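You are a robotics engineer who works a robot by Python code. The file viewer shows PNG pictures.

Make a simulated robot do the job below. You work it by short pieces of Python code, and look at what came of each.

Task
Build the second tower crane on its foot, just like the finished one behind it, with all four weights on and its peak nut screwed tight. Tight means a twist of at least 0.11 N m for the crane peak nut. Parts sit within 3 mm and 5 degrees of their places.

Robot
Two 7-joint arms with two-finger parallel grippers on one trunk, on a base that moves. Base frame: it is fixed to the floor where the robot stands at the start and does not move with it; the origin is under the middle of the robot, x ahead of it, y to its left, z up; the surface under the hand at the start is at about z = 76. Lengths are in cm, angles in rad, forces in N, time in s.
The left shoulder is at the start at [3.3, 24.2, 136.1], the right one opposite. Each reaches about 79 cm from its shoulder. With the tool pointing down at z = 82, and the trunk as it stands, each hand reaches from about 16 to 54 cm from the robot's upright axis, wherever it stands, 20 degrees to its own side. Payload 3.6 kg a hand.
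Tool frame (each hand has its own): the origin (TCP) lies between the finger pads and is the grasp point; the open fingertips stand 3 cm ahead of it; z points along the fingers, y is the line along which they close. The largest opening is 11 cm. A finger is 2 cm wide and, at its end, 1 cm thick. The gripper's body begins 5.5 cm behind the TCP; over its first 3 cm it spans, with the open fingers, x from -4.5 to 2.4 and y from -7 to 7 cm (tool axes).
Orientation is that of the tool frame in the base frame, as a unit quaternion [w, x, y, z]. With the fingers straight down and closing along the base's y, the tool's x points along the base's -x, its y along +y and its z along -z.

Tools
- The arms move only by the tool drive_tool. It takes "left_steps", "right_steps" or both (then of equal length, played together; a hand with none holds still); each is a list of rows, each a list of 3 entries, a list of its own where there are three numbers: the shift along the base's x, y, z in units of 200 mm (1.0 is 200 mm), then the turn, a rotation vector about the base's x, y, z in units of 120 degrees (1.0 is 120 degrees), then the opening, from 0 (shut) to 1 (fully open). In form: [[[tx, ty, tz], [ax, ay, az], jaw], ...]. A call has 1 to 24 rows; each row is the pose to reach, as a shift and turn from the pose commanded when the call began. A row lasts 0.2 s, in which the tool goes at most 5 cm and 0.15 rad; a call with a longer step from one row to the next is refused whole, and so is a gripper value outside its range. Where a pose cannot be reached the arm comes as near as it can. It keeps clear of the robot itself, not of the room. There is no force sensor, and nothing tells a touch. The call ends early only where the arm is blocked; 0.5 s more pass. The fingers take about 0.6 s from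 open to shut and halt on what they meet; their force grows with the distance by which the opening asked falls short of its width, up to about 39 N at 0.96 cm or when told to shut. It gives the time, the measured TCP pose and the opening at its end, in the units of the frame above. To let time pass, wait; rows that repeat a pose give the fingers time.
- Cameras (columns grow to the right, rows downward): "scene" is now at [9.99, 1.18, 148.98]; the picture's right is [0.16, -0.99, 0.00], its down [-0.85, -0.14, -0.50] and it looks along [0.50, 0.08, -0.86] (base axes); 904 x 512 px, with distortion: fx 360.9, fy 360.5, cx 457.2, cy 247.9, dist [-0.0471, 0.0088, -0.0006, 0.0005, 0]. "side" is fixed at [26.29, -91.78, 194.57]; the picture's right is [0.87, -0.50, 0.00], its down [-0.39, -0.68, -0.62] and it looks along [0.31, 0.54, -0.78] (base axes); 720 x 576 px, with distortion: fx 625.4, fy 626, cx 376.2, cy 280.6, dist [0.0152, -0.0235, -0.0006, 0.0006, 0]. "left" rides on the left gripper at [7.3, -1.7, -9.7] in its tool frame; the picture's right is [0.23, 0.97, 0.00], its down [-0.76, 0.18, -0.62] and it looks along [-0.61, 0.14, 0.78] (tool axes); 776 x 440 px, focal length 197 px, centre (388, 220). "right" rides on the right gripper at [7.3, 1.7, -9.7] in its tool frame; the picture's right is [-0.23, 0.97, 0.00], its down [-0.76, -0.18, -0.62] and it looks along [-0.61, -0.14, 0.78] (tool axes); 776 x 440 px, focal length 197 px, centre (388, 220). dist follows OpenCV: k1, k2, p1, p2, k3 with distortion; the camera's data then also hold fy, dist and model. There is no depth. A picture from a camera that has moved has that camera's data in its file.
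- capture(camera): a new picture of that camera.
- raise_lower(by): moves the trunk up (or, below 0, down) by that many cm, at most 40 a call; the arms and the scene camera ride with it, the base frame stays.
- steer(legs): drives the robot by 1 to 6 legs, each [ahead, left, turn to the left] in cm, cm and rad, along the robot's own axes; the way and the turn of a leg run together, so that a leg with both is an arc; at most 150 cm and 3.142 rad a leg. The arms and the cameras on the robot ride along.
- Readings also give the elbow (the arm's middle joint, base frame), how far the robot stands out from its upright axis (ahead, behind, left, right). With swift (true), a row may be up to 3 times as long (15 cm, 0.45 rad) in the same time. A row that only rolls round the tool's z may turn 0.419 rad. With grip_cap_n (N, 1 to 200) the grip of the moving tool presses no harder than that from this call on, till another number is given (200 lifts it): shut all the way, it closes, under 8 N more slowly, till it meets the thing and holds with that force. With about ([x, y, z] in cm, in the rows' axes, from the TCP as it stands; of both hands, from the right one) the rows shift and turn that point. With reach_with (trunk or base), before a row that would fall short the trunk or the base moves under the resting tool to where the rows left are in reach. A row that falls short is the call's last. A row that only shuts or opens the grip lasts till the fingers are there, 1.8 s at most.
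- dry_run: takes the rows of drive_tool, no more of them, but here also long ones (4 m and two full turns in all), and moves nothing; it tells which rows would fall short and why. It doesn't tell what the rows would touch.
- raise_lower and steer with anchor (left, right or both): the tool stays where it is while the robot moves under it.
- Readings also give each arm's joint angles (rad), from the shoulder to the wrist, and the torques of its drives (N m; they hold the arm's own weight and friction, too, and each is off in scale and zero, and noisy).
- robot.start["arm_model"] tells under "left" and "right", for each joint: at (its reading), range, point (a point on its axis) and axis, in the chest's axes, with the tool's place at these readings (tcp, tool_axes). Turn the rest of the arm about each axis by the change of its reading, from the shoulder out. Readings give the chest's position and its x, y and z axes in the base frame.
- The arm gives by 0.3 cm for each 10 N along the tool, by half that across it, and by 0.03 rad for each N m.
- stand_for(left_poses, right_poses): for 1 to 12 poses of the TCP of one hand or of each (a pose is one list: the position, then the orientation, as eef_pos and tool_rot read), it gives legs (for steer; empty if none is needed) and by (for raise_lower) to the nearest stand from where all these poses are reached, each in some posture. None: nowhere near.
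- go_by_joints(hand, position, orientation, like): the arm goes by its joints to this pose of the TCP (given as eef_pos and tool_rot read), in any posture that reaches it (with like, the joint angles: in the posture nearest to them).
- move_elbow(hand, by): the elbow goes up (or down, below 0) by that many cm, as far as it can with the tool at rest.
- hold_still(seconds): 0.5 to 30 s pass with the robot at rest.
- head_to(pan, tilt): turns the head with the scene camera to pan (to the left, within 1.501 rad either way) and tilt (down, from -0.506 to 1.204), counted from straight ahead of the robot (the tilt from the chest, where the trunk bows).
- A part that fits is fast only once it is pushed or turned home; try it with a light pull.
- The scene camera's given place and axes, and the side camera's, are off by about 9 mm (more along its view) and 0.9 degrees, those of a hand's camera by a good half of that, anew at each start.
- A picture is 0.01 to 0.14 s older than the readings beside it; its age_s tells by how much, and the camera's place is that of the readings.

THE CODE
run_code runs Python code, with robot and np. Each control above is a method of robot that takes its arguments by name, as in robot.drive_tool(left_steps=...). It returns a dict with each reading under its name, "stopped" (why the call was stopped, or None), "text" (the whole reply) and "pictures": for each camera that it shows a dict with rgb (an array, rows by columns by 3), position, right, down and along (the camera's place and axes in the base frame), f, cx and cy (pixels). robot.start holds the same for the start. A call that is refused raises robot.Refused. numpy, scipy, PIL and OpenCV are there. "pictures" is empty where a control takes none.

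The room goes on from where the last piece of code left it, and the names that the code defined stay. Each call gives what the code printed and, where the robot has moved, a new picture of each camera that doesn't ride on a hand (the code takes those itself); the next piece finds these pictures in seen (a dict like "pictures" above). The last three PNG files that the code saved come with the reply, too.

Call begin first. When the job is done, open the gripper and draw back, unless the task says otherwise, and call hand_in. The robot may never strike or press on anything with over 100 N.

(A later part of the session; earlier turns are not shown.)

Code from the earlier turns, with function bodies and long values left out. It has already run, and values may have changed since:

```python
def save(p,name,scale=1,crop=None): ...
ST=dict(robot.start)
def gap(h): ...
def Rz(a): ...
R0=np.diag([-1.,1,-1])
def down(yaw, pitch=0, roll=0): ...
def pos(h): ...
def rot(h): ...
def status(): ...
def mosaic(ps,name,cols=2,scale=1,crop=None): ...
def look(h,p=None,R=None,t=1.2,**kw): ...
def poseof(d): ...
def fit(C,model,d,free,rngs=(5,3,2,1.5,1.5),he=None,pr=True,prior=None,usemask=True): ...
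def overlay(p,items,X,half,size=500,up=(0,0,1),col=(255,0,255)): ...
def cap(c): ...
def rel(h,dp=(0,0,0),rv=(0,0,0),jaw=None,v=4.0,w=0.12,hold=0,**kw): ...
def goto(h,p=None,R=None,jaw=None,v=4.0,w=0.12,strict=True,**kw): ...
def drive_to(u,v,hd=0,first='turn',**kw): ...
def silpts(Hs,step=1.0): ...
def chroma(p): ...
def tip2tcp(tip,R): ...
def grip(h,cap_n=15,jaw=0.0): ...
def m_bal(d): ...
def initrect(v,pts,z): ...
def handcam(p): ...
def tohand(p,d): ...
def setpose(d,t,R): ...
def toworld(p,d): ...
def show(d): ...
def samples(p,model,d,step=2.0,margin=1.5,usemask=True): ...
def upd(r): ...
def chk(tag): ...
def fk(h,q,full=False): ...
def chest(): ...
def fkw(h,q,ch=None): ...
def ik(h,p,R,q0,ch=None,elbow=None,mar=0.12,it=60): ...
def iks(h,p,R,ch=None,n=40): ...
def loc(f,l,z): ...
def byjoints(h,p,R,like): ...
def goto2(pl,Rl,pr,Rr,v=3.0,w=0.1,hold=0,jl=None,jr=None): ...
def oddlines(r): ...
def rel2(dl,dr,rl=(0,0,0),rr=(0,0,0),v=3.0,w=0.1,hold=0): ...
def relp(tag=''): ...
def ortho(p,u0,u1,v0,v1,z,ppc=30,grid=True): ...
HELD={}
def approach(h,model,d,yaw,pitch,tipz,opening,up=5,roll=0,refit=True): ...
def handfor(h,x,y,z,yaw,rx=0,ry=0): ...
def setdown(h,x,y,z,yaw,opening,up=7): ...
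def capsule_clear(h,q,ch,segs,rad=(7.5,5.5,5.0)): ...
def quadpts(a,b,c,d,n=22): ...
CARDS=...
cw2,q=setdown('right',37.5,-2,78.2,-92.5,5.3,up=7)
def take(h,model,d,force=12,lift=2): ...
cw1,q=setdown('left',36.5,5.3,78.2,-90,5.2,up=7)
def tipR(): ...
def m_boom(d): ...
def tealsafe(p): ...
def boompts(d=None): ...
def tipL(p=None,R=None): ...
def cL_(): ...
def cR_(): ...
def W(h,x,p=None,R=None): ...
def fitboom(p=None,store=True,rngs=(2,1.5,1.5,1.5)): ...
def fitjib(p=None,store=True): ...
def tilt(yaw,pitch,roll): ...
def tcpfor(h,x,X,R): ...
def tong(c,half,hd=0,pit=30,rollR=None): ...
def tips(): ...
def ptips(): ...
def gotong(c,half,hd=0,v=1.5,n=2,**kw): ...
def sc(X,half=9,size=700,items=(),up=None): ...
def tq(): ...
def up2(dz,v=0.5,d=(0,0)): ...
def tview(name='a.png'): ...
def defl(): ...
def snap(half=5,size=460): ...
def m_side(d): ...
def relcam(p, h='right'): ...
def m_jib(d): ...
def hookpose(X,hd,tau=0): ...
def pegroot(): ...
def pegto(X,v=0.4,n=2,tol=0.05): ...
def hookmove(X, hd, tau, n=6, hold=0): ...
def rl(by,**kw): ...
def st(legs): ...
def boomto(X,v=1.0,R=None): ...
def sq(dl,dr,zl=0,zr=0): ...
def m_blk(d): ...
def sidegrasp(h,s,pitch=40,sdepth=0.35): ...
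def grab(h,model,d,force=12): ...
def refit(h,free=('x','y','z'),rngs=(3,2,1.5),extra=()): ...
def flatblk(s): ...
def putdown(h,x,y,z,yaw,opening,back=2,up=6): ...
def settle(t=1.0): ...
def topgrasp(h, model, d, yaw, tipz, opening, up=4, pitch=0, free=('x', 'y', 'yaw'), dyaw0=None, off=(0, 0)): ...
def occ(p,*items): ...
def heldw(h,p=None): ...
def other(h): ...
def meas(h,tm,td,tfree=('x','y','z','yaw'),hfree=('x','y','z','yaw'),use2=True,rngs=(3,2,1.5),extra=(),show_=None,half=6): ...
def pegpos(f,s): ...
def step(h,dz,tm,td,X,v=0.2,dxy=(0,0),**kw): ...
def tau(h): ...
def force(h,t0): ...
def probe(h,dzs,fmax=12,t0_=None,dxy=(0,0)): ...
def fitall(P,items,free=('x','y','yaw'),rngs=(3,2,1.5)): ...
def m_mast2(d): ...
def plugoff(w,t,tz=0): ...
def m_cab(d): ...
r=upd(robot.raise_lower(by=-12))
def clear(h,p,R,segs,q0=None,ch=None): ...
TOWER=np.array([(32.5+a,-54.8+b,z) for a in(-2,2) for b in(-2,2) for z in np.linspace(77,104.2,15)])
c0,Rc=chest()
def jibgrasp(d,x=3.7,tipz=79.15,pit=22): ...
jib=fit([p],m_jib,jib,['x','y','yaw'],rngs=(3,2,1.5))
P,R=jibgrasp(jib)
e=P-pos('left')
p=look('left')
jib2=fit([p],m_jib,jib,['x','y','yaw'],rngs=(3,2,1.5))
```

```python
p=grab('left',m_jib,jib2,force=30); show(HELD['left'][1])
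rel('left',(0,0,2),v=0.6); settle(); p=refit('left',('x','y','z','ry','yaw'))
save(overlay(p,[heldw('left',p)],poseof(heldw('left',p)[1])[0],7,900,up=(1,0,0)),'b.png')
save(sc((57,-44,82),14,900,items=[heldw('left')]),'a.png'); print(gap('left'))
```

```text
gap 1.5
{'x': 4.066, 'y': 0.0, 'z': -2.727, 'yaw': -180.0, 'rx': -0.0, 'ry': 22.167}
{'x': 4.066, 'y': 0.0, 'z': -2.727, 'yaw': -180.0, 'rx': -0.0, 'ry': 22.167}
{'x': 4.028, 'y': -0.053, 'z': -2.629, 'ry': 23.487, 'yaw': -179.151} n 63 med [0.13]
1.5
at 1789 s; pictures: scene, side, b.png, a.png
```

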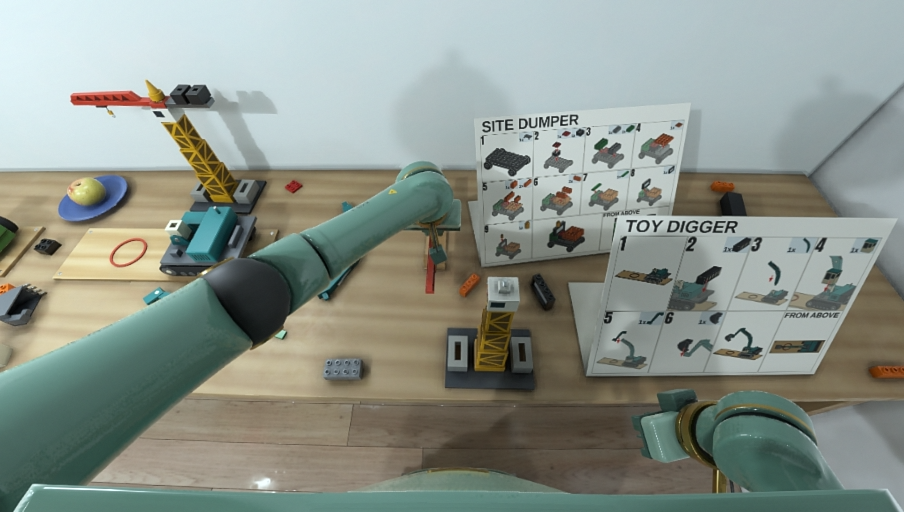

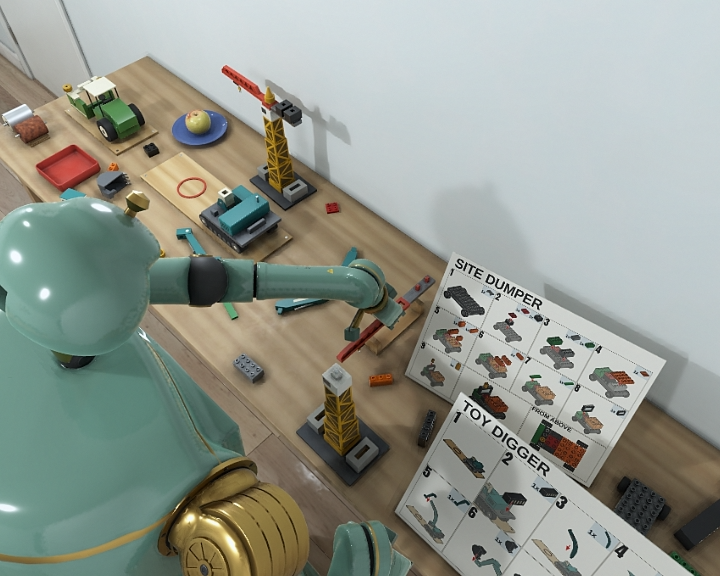

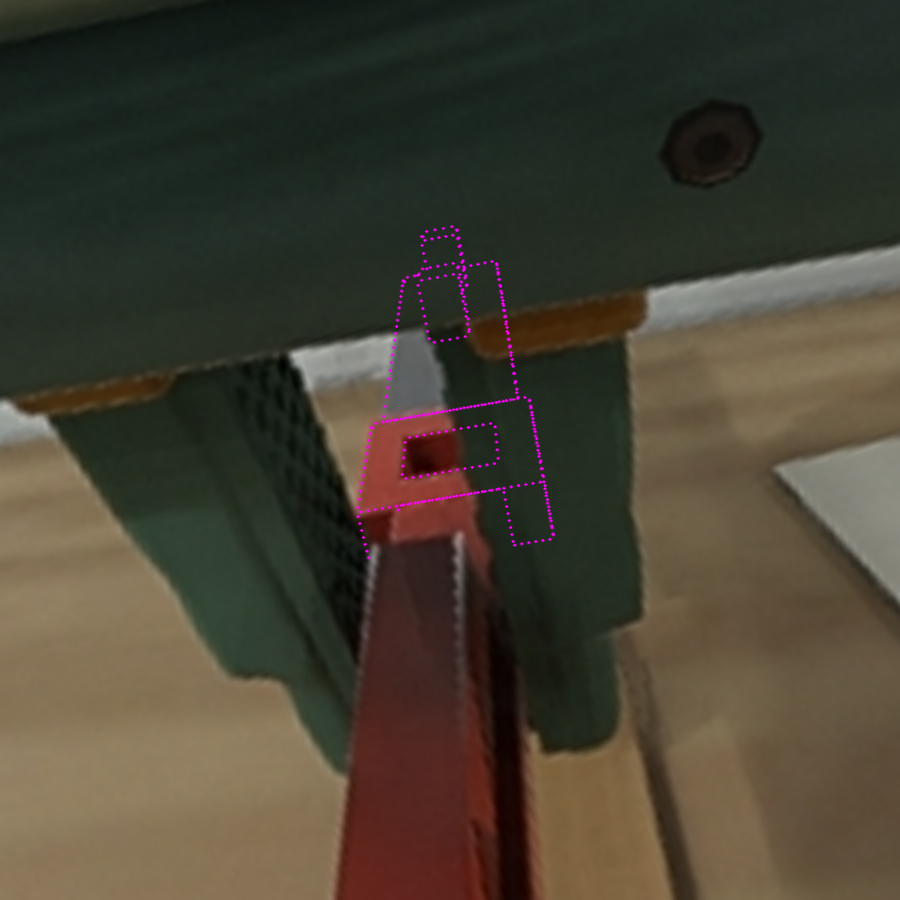

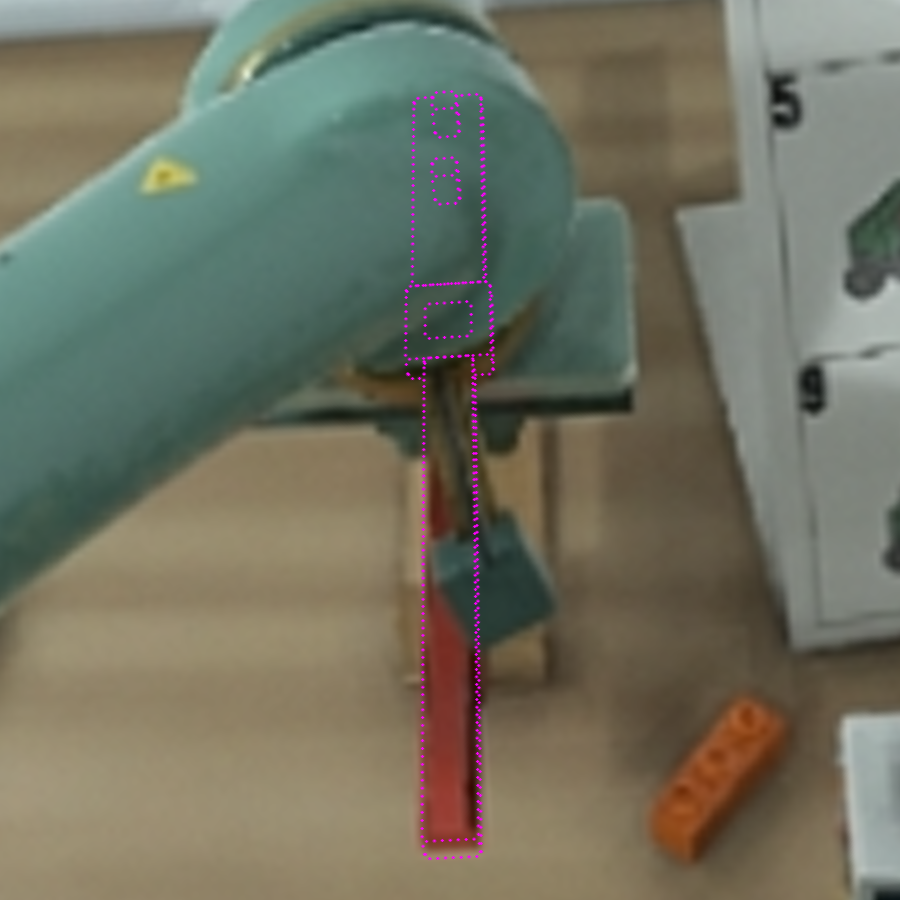

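```python
m,d=HELD['left']; d.update(x=4.066,y=0,z=-2.727,yaw=-180.0,rx=0,ry=22.167)
rel('left',(-0.5,1,8),v=2)
goto('left',(46,-26,95),v=3)
goto('left',(42,-24,95),down(-90,22),v=3,w=0.1)
status(); show(heldw('left')[1])
print(clear('left',pos('left'),rot('left'),TOWER))
save(sc((42,-24,93),20,900,items=[heldw('left')]),'a.png')
```

```text
t 1796.1 robot [ -1.828 -49.519  -0.098] chest [  0.874 -49.268 128.36 ] travel [-39.8, 36.5]
left [ 42.039 -23.696  95.29 ] z [-0.007 -0.374 -0.928] y [ 1.    -0.003 -0.006] gap 1.5 elbow [ 17.202  -1.913 112.89 ] q [0.737, 0.901, -0.831, 1.738, 1.881, -1.67, -0.468]
right [ 19.606 -76.892  85.87 ] z [ 0.257  0.044 -0.965] y [-0.173  0.985 -0.001] gap 1.05 elbow [-12.386 -88.056 104.97 ] q [-0.611, 0.482, -0.056, 2.402, 0.77, -1.655, 0.716]
{'x': 42.017, 'y': -28.487, 'z': 94.28, 'yaw': 89.819, 'rx': 0.228, 'ry': 0.364}
(array([ 0.74,  0.9 , -0.83,  1.74,  1.89, -1.68, -0.46]), np.float64(0.0), array([38.3, 32.5, 28.7, 27. ]), array([ 17.258,  -1.875, 113.013]))
at 1796 s; pictures: scene, side, a.png
```

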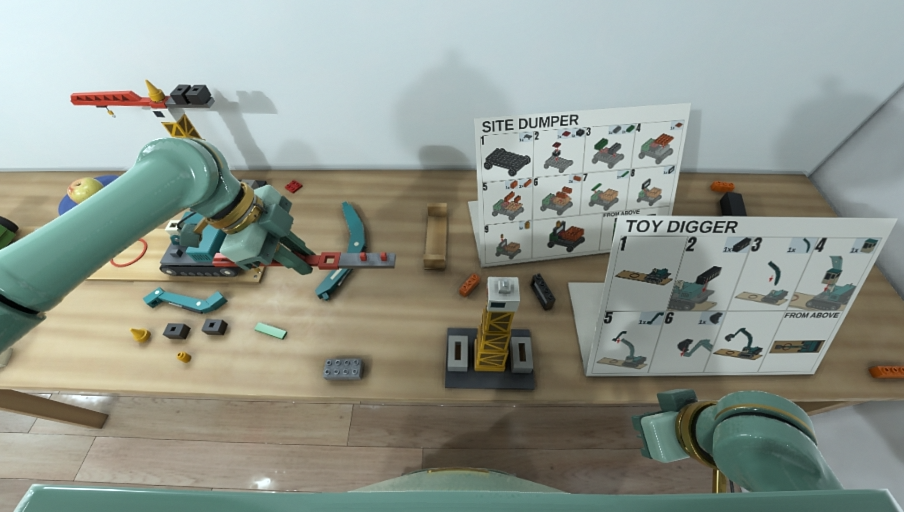

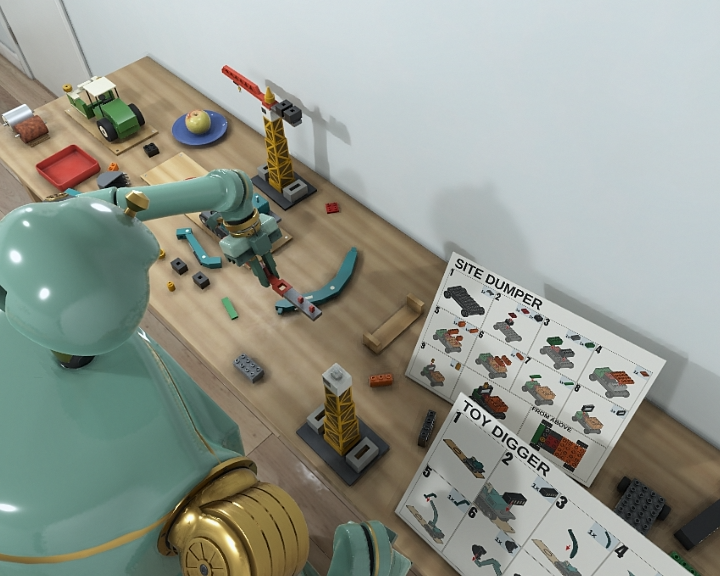

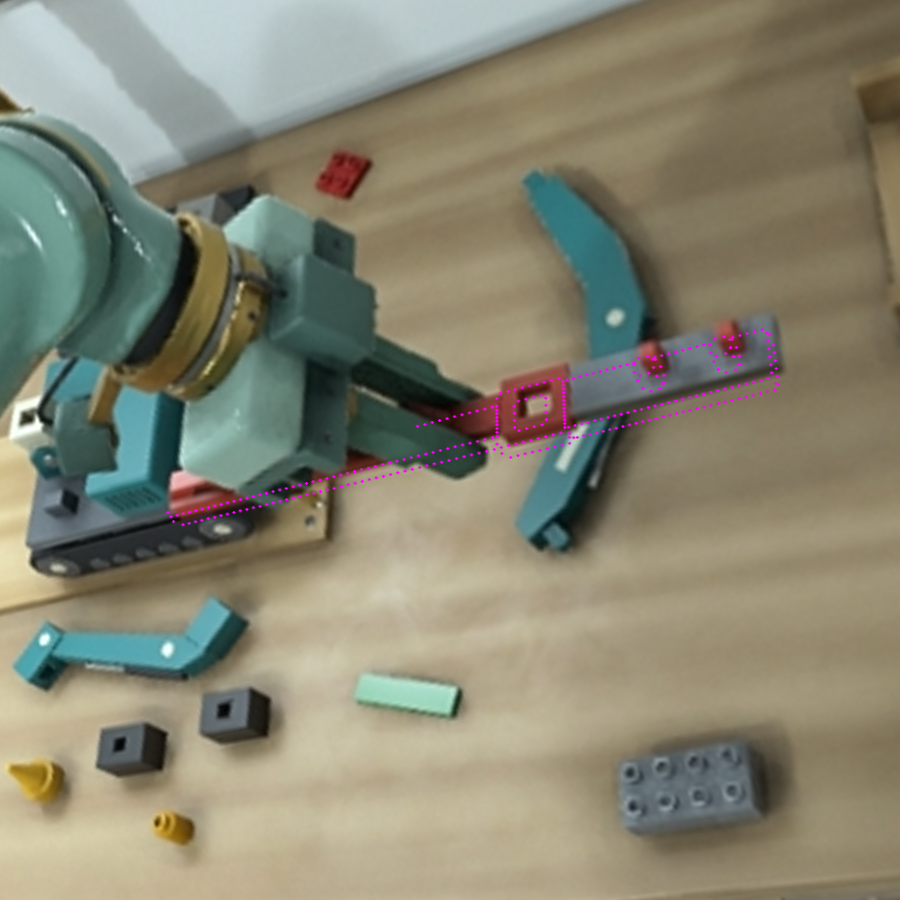

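```python
drive_to(-6,-49,0)
drive_to(-6,-8,0)
settle(); status()
save(sc((38,8,82),22,1000,items=[heldw('left'),(m_bal,cw1),(m_bal,cw2)]),'a.png')
```

```text
robot at [ -6.179 -48.806   0.074]
robot at [-5.918 -8.616 -0.212]
t 1801.6 robot [-5.917 -8.648 -0.212] chest [ -2.801  -8.513 128.54 ] travel [-39.9, 36.5]
left [38.501 16.619 95.06 ] z [-0.005 -0.372 -0.928] y [ 1.    -0.008 -0.002] gap 1.5 elbow [ 13.529  38.539 113.07 ] q [0.735, 0.901, -0.831, 1.74, 1.876, -1.667, -0.466]
right [ 15.568 -36.298  85.91 ] z [ 0.257  0.041 -0.966] y [-0.164  0.986 -0.002] gap 1.05 elbow [-16.5   -46.853 105.05 ] q [-0.611, 0.482, -0.056, 2.402, 0.77, -1.655, 0.716]
at 1802 s; pictures: scene, side, a.png
```

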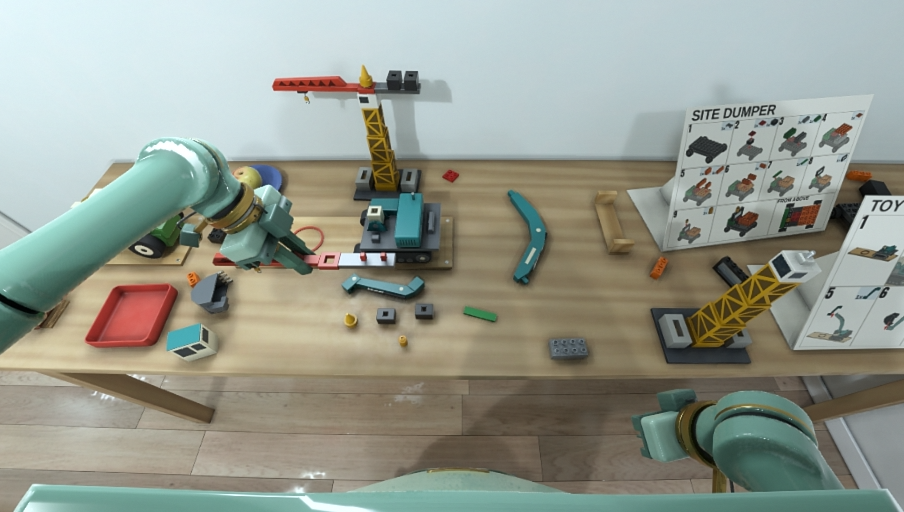

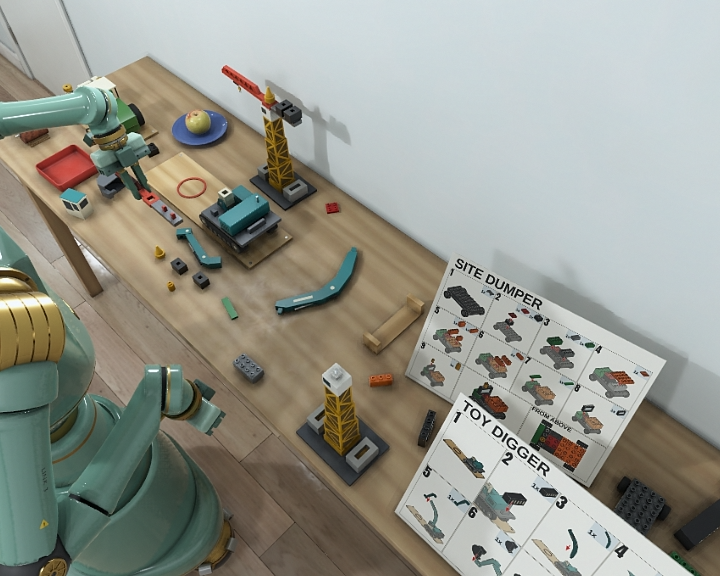

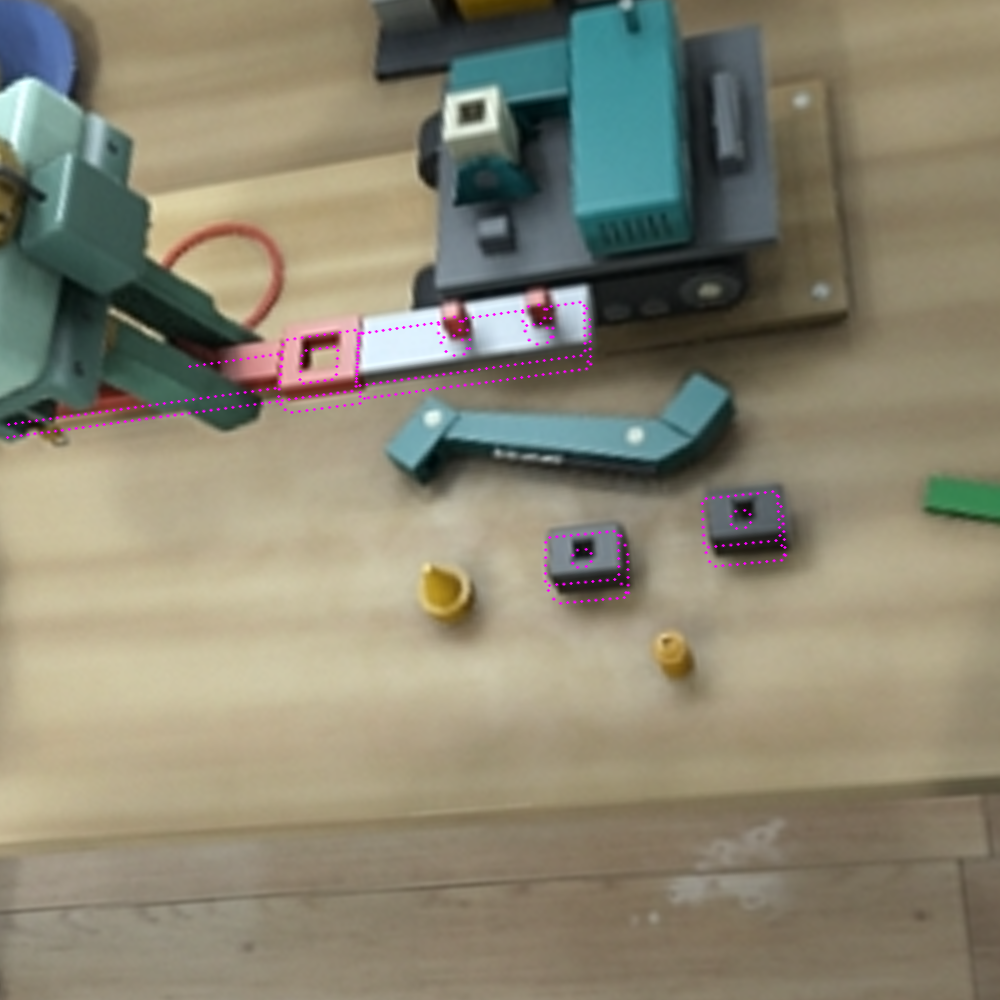

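```python
goto('left',(38,29,94),down(-90,22),v=3)
goto('right',(28,-16,90),down(0,20),jaw=4.8/11,v=3)
R=down(-1,20); p1=look('right',np.array([37.5,-2,76.5])-3*R[:,2]+[0,0,7],R,v=2.5)
cw2,cw1=fitall([p1],[(m_bal,cw2),(m_bal,cw1)],rngs=(6,4,3,2,1.5))
status()
save(overlay(p1,[(m_bal,cw1),(m_bal,cw2)],(37,1.5,77),8,1000,up=(1,0,0)),'a.png')
```

```text
{'x': 37.485, 'y': -1.995, 'yaw': -90.258} n 108 med [0.26]
{'x': 36.531, 'y': 5.207, 'yaw': -90.263} n 139 med [0.29]
t 1808.3 robot [-5.917 -8.648 -0.212] chest [ -2.884  -8.477 128.58 ] travel [-39.9, 36.5]
left [37.878 29.013 94.02 ] z [-0.003 -0.376 -0.927] y [ 1.     0.001 -0.003] gap 1.5 elbow [ 10.015  42.06  115.53 ] q [0.639, 1.077, -0.723, 1.546, 2.026, -1.637, -0.834]
right [36.651 -2.087 86.13 ] z [ 0.346 -0.007 -0.938] y [ 0.02   1.    -0.001] gap 4.74 elbow [ 12.971 -25.193 101.68 ] q [0.496, -0.171, -0.93, 1.374, 0.557, -1.892, 1.56]
at 1808 s; pictures: scene, side, a.png
```

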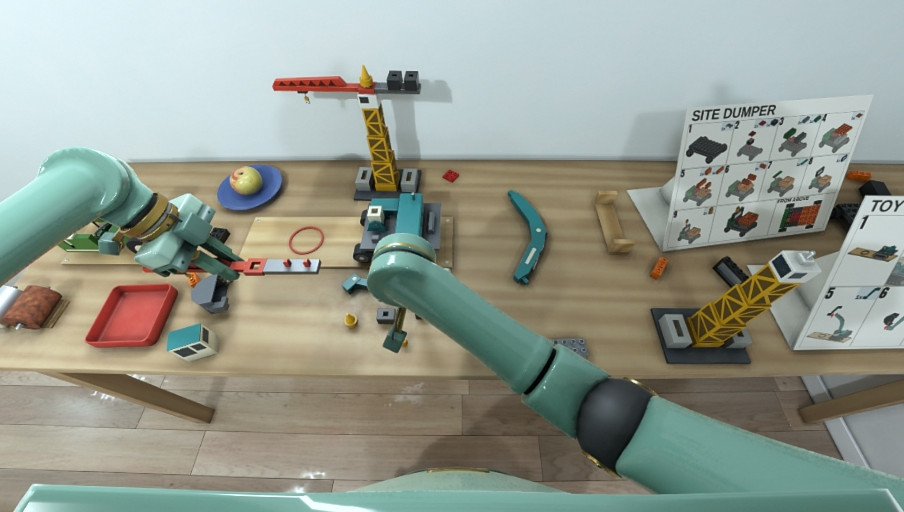

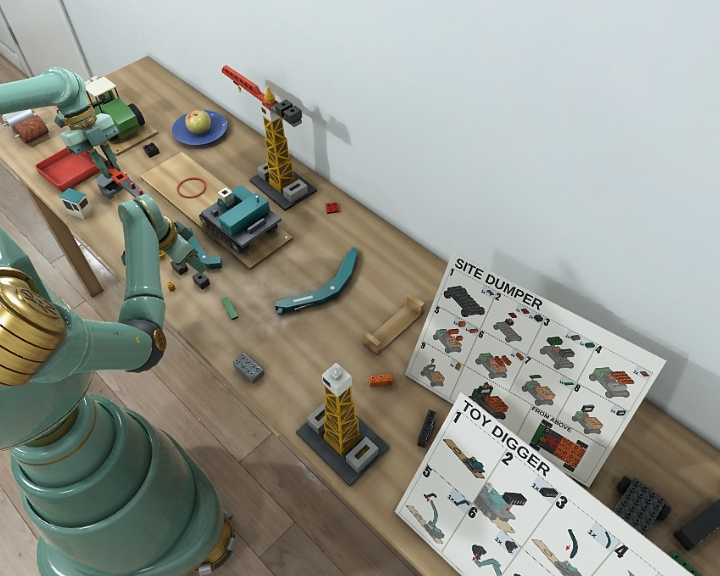

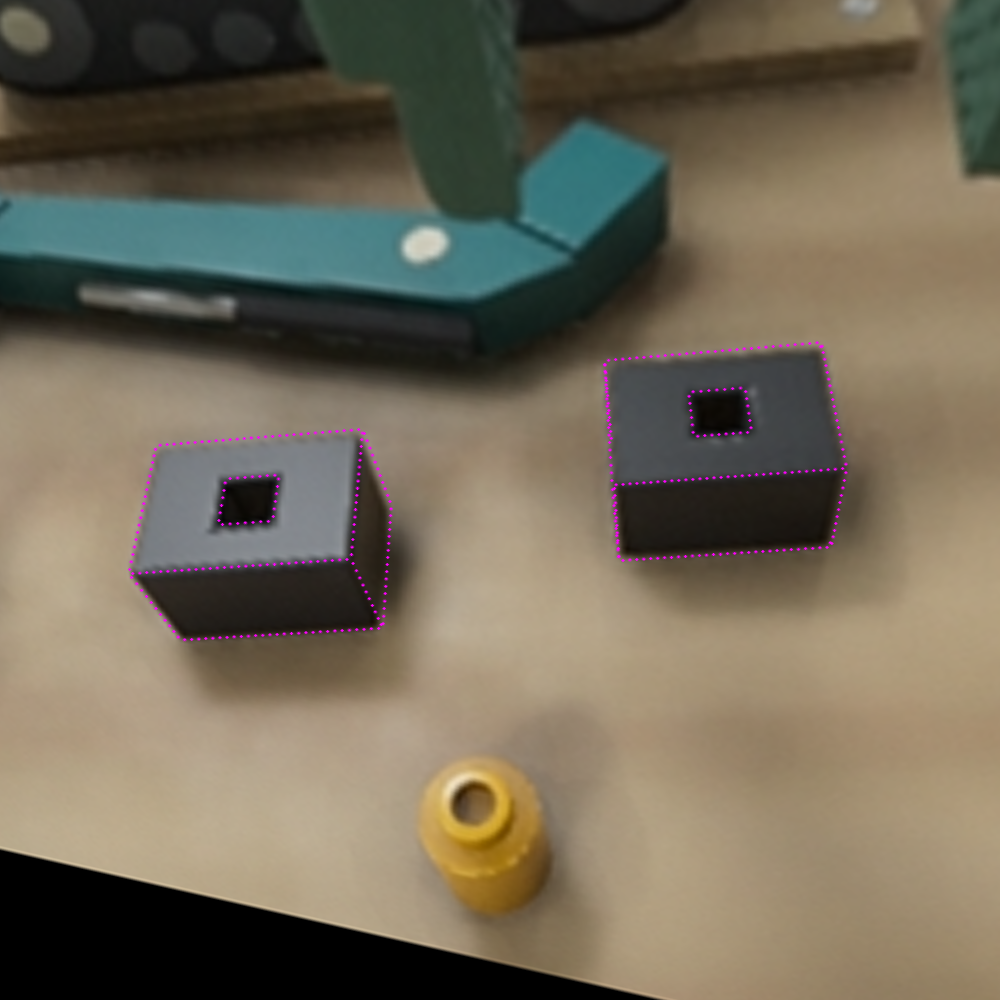

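```python
cw2,p=topgrasp('right',m_bal,cw2,cw2['yaw']+90,76.65,4.7,up=3,pitch=20,off=(0.2,0))
p=grab('right',m_bal,cw2,force=15); show(HELD['right'][1])
rel('right',(0,0,3),v=1); settle(); p=refit('right',('x','y','z'))
m,w=heldw('right',p); show(w)
save(overlay(p,[(m,w)],poseof(w)[0],5,800,up=(1,0,0)),'a.png')
```

```text
{'x': 37.443, 'y': -2.044, 'yaw': -90.09} n 120 med [0.22]
{'x': 37.419, 'y': -2.021, 'yaw': -89.539} n 120 med [0.35]
offset [-0.352  0.11   1.633] yaw err -0.43
gap 3.35
{'x': 0.362, 'y': 0.0, 'z': -1.61, 'yaw': -90.0, 'rx': -0.0, 'ry': 19.871}
{'x': 0.362, 'y': 0.0, 'z': -1.61, 'yaw': -90.0, 'rx': -0.0, 'ry': 19.871}
{'x': 0.499, 'y': 0.016, 'z': -1.815} n 99 med [0.19]
{'x': 37.745, 'y': -2.23, 'z': 81.089, 'yaw': -89.91, 'rx': 0.182, 'ry': -0.06}
at 1819 s; pictures: scene, side, a.png
```

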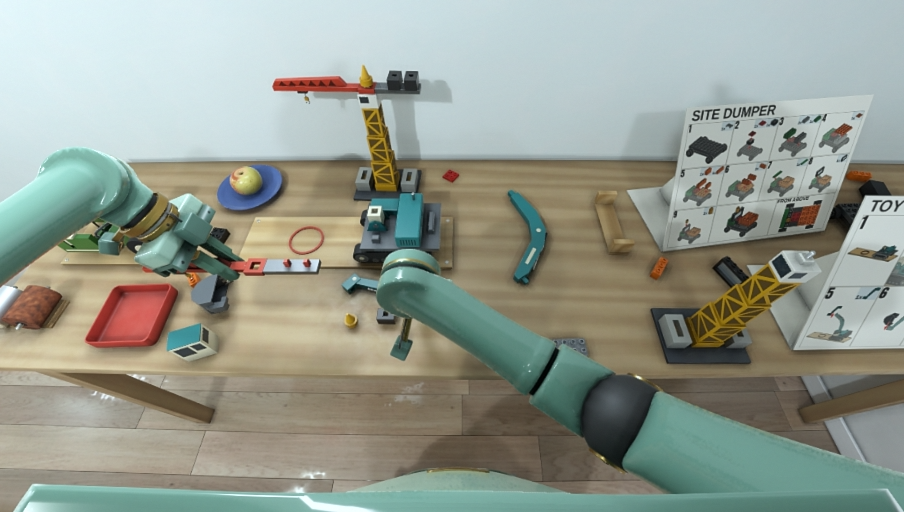

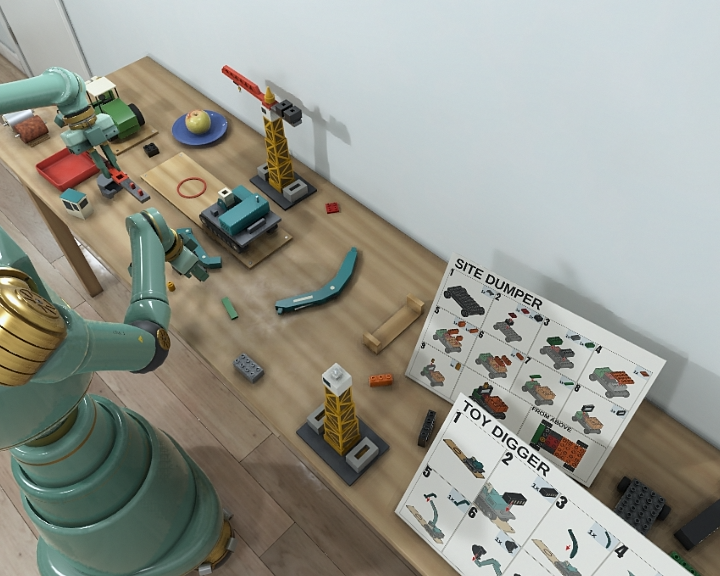

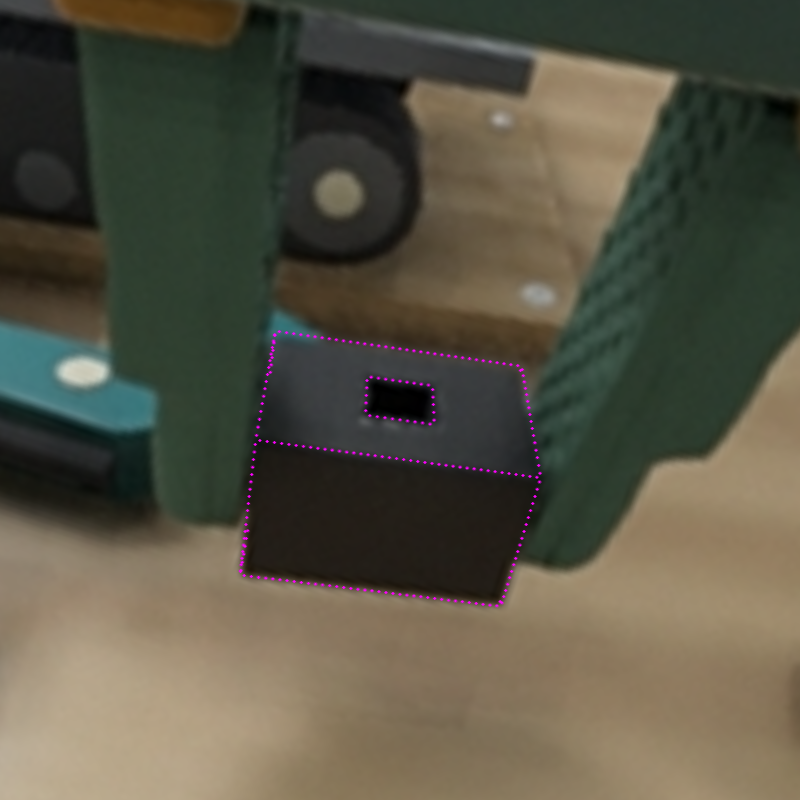

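```python
m,d=HELD['right']; d.update(x=0.38,y=0,z=-1.64)
goto('right',(35,-8,90),v=3)
P,R=handfor('right',35,-15,95,0); goto('right',P,R,v=3,w=0.12)
P,R=handfor('left',35,-3,87.5,90); goto('left',P+[0,12,3],R,v=3); goto('left',P,R,v=2.5)
settle(); status()
p=cap('right'); J=heldw('left')[1]; occ(p,heldw('right',p)); J2=fit([p],m_jib,J,['x','y','z'],rngs=(6,4,3,2,1.5)); show(J)
save(p,'a.png',1.6); save(overlay(p,[(m_jib,J2),heldw('right',p)],(35,-8,88),8,900),'b.png')
```

```text
t 1827.4 robot [-5.917 -8.648 -0.212] chest [ -2.981  -8.521 128.37 ] travel [-39.9, 36.5]
left [34.917  1.852 88.36 ] z [-0.002 -0.377 -0.926] y [ 1.    -0.001 -0.002] gap 1.5 elbow [ 15.895  30.715 106.64 ] q [0.665, 0.586, -0.993, 1.768, 1.506, -1.578, -0.204]
right [ 34.885 -15.936  96.36 ] z [ 0.     0.341 -0.94 ] y [-1. -0. -0.] gap 3.35 elbow [ 17.046 -42.888 105.13 ] q [0.665, 0.405, -0.791, 1.885, 1.655, -2.072, 0.115]
{'x': 34.789, 'y': -3.029, 'z': 87.55} n 64 med [0.15]
{'x': 34.913, 'y': -2.942, 'z': 87.368, 'yaw': 89.966, 'rx': 0.011, 'ry': 0.092}
at 1827 s; pictures: scene, side, a.png, b.png
```

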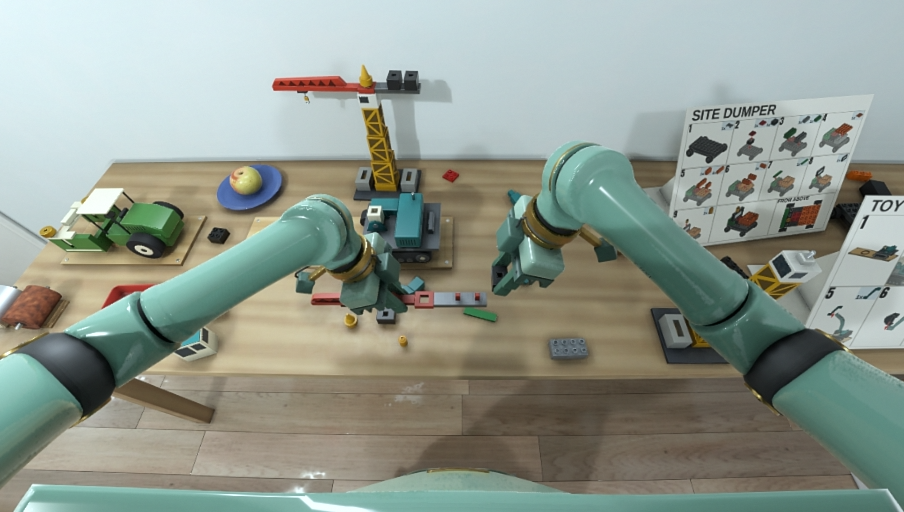

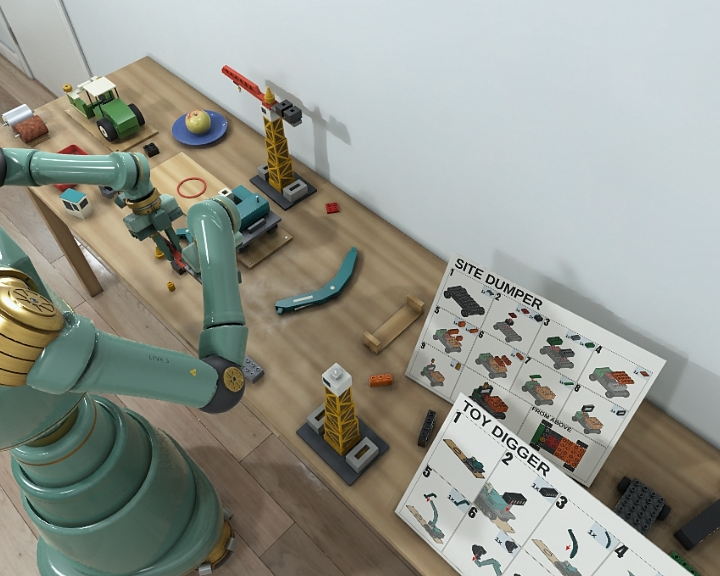

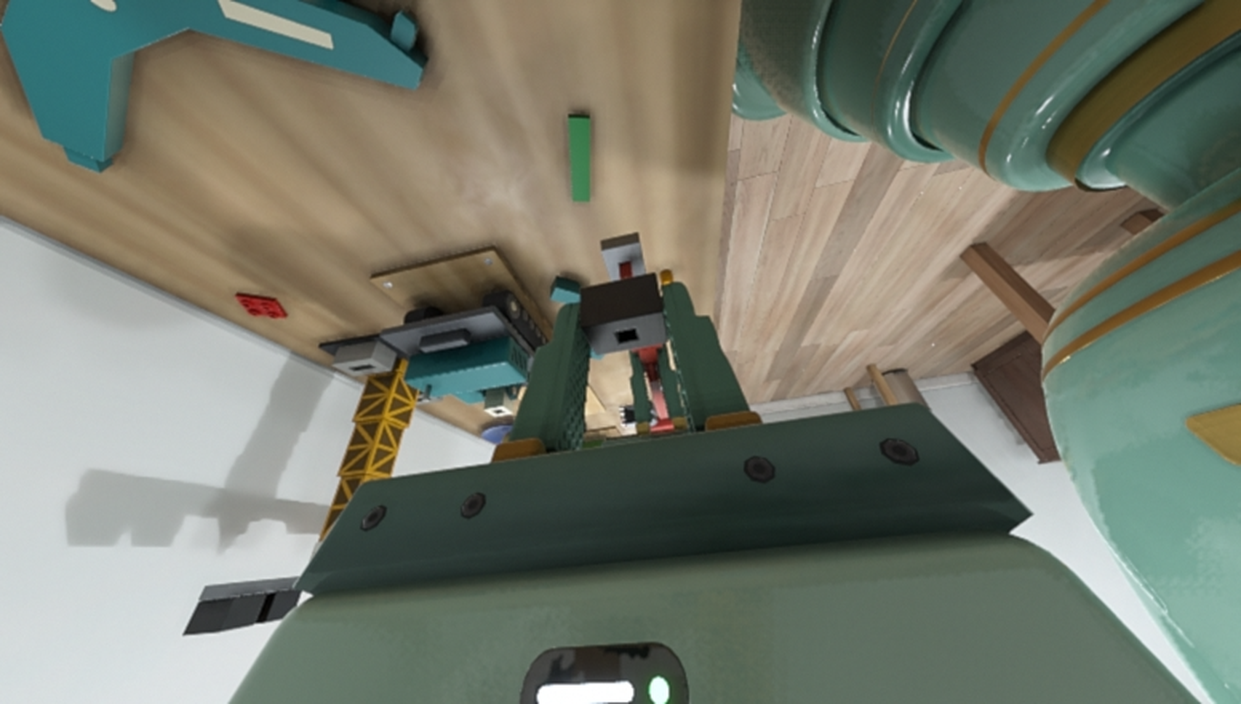

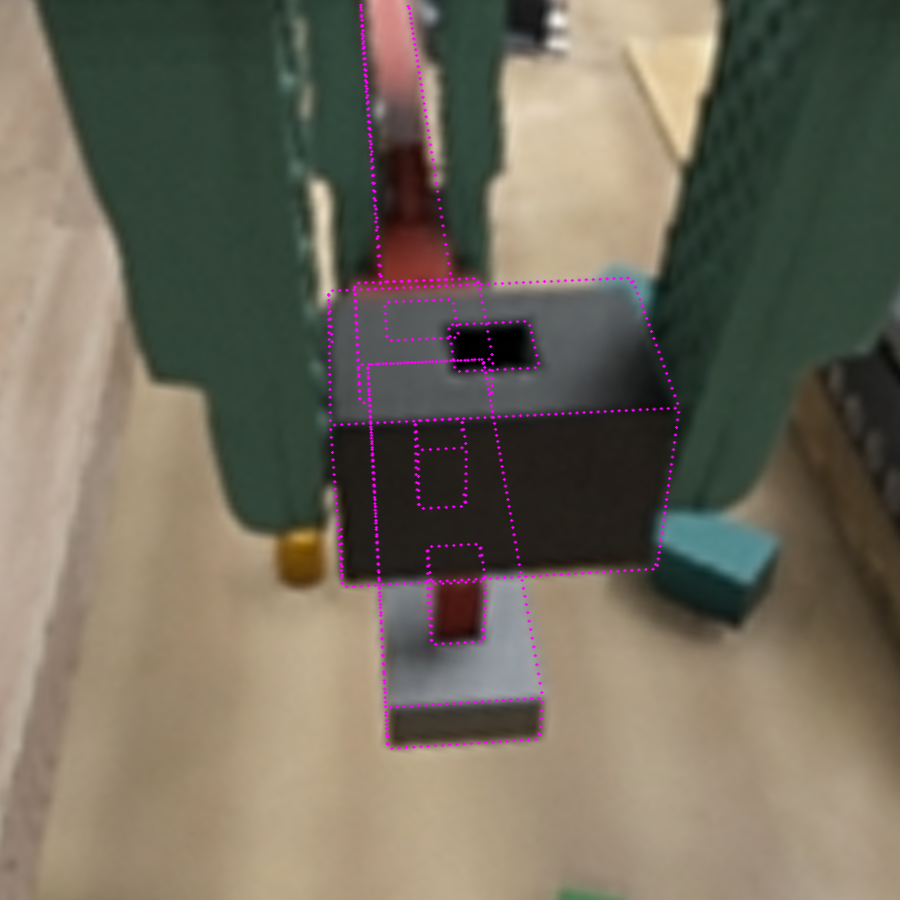

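```python
def pegw(J,k): t,R=poseof(J); return t+R@[-J[k],0,0]
def cwpose(J,k,h):  # weight's bottom h above the jib's top
    t,Rj=poseof(J); X=pegw(J,k)+Rj[:,2]*(2.15+h); Rw=Rj@Rz(-90); th,Rh_=poseof(HELD['right'][1]); Rh=Rw@Rh_.T
    return X-Rh@th,Rh@R0
PS=[p]
P,R=cwpose(J2,'c1',4.5)
for dp in[(-3,-1,1),(3,-1,1),(0,0,0)]:
    q=look('right',P+dp,R,v=2,t=0.8); occ(q,heldw('right',q)); PS.append(q)
J3=fit(PS,m_jib,J2,['x','y','z','yaw','rx','ry'],rngs=(4,3,2,1.5)); show(heldw('left')[1])
mosaic([overlay(q,[(m_jib,J3),heldw('right',q)],(35,-9,88.5),6,600) for q in PS],'a.png')
```

```text
{'x': 34.811, 'y': -2.881, 'z': 87.209, 'yaw': 89.967, 'rx': -0.749, 'ry': 0.815} n 685 med [0.24 0.29 0.38 0.4 ]
{'x': 34.923, 'y': -2.941, 'z': 87.363, 'yaw': 90.074, 'rx': 0.064, 'ry': 0.019}
at 1833 s; pictures: scene, side, a.png
```

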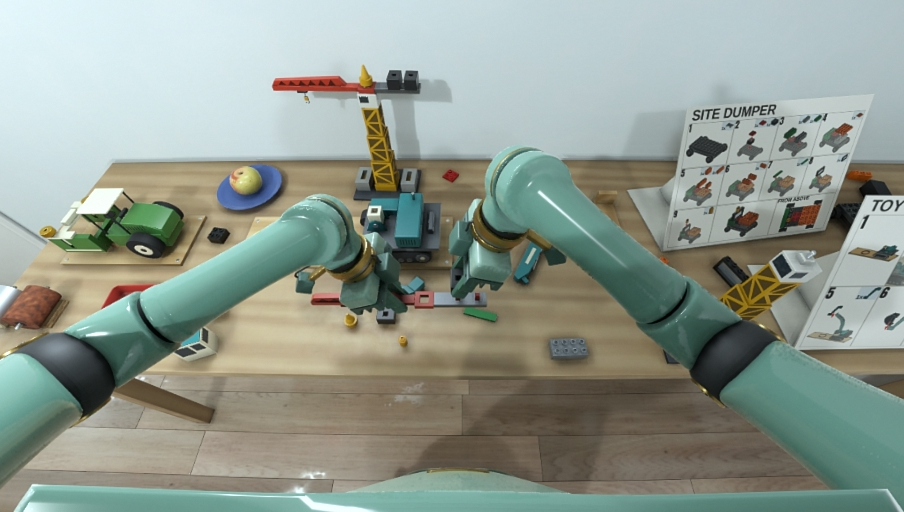

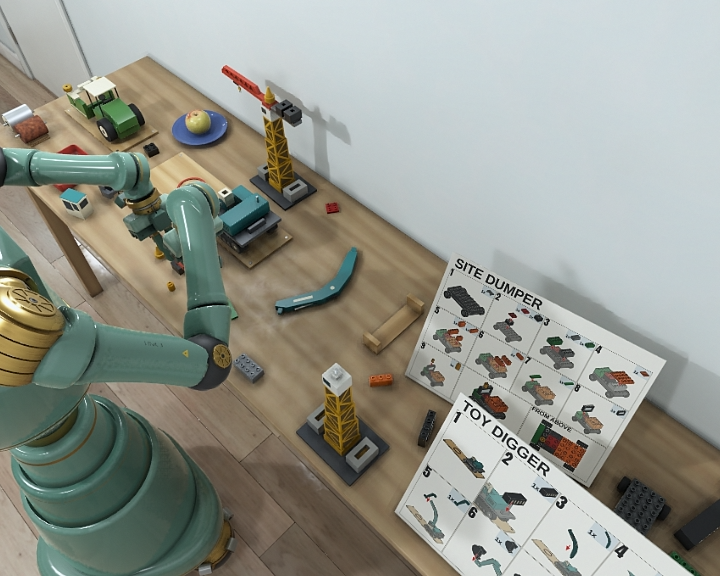

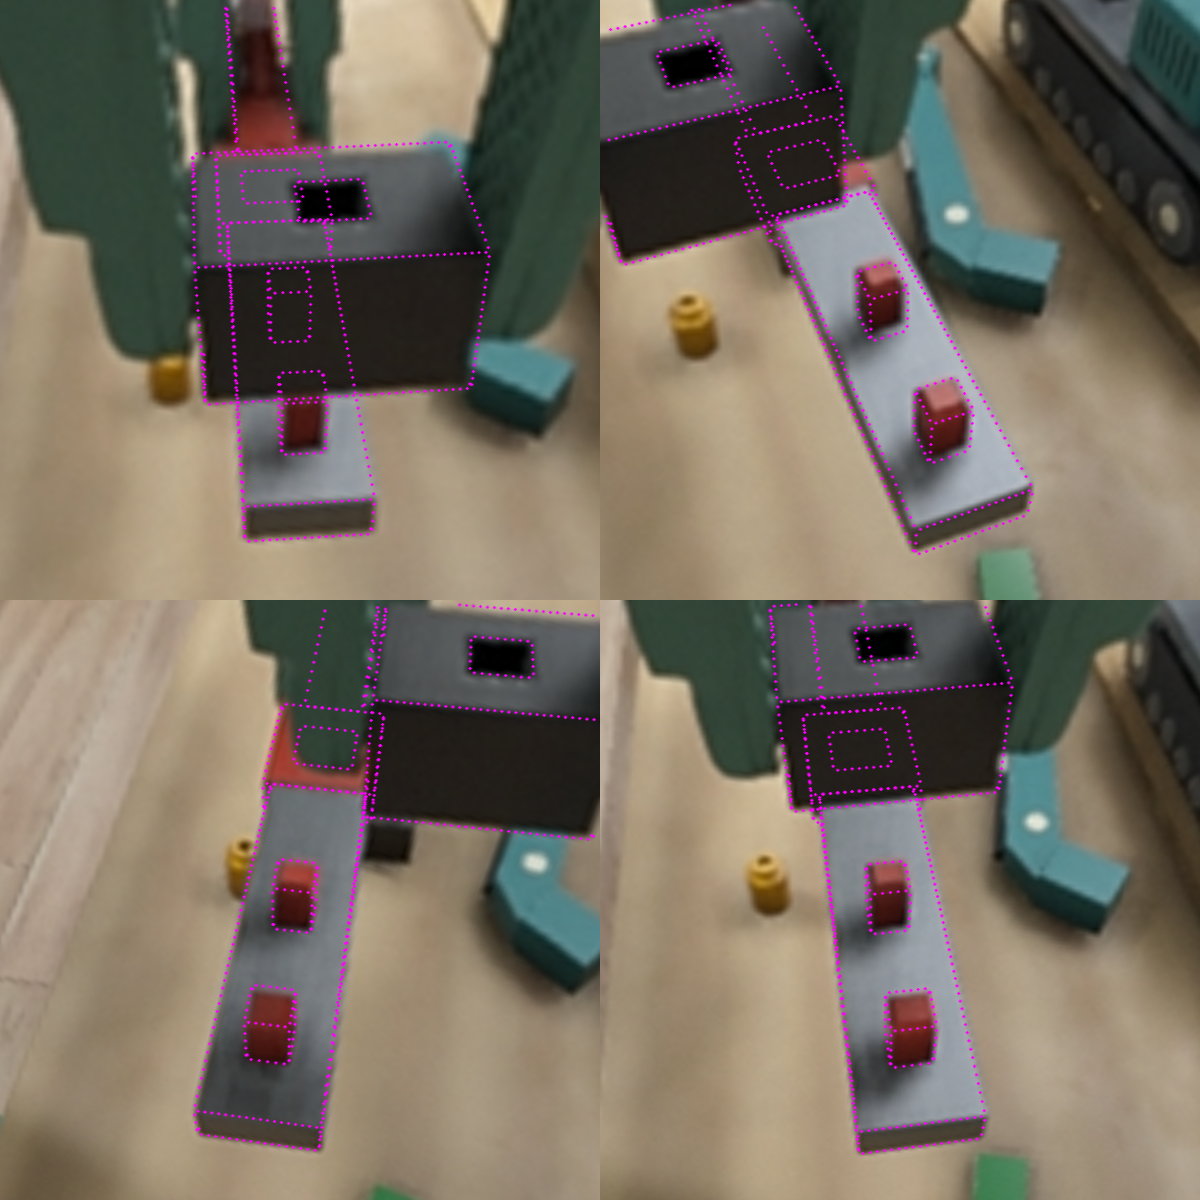

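```python
def cwmeas(J,k,free=('x','y','z'),extra=()):
    q=cap('right'); m,w=heldw('right',q); occ(q,(m,w),*extra); J=fit([q],m_jib,J,list(free),rngs=(3,2,1.5),prior={'z':0.1} if 'z' in free else None)
    occ(q,(m_jib,J),*extra); w2=fit([q],m,w,['x','y'],rngs=(3,2,1.5))
    t,Rw=poseof(w2); b=t+Rw@[0,0,-2.15]; off=b-pegw(J,k); print('bottom - peg base',off,'yaw diff',round(w2['yaw']+90-J['yaw'],2))
    return J,off,overlay(q,[(m_jib,J),(m,w2),*extra],pegw(J,k),5,700)
P,R=cwpose(J3,'c1',1.75); goto('right',P,R,v=1); settle(0.8); print(pos('right')-P)
J4,off,im=cwmeas(J3,'c1')
mosaic([im,sc(pegw(J4,'c1'),6,700)],'a.png')
```

```text
[ 0.076  0.013 -0.047]
{'x': 34.824, 'y': -2.986, 'z': 87.435} n 177 med [0.14]
{'x': 34.945, 'y': -8.345} n 90 med [0.25]
bottom - peg base [0.111 0.191 1.484] yaw diff 0.05
at 1835 s; pictures: scene, side, a.png
```

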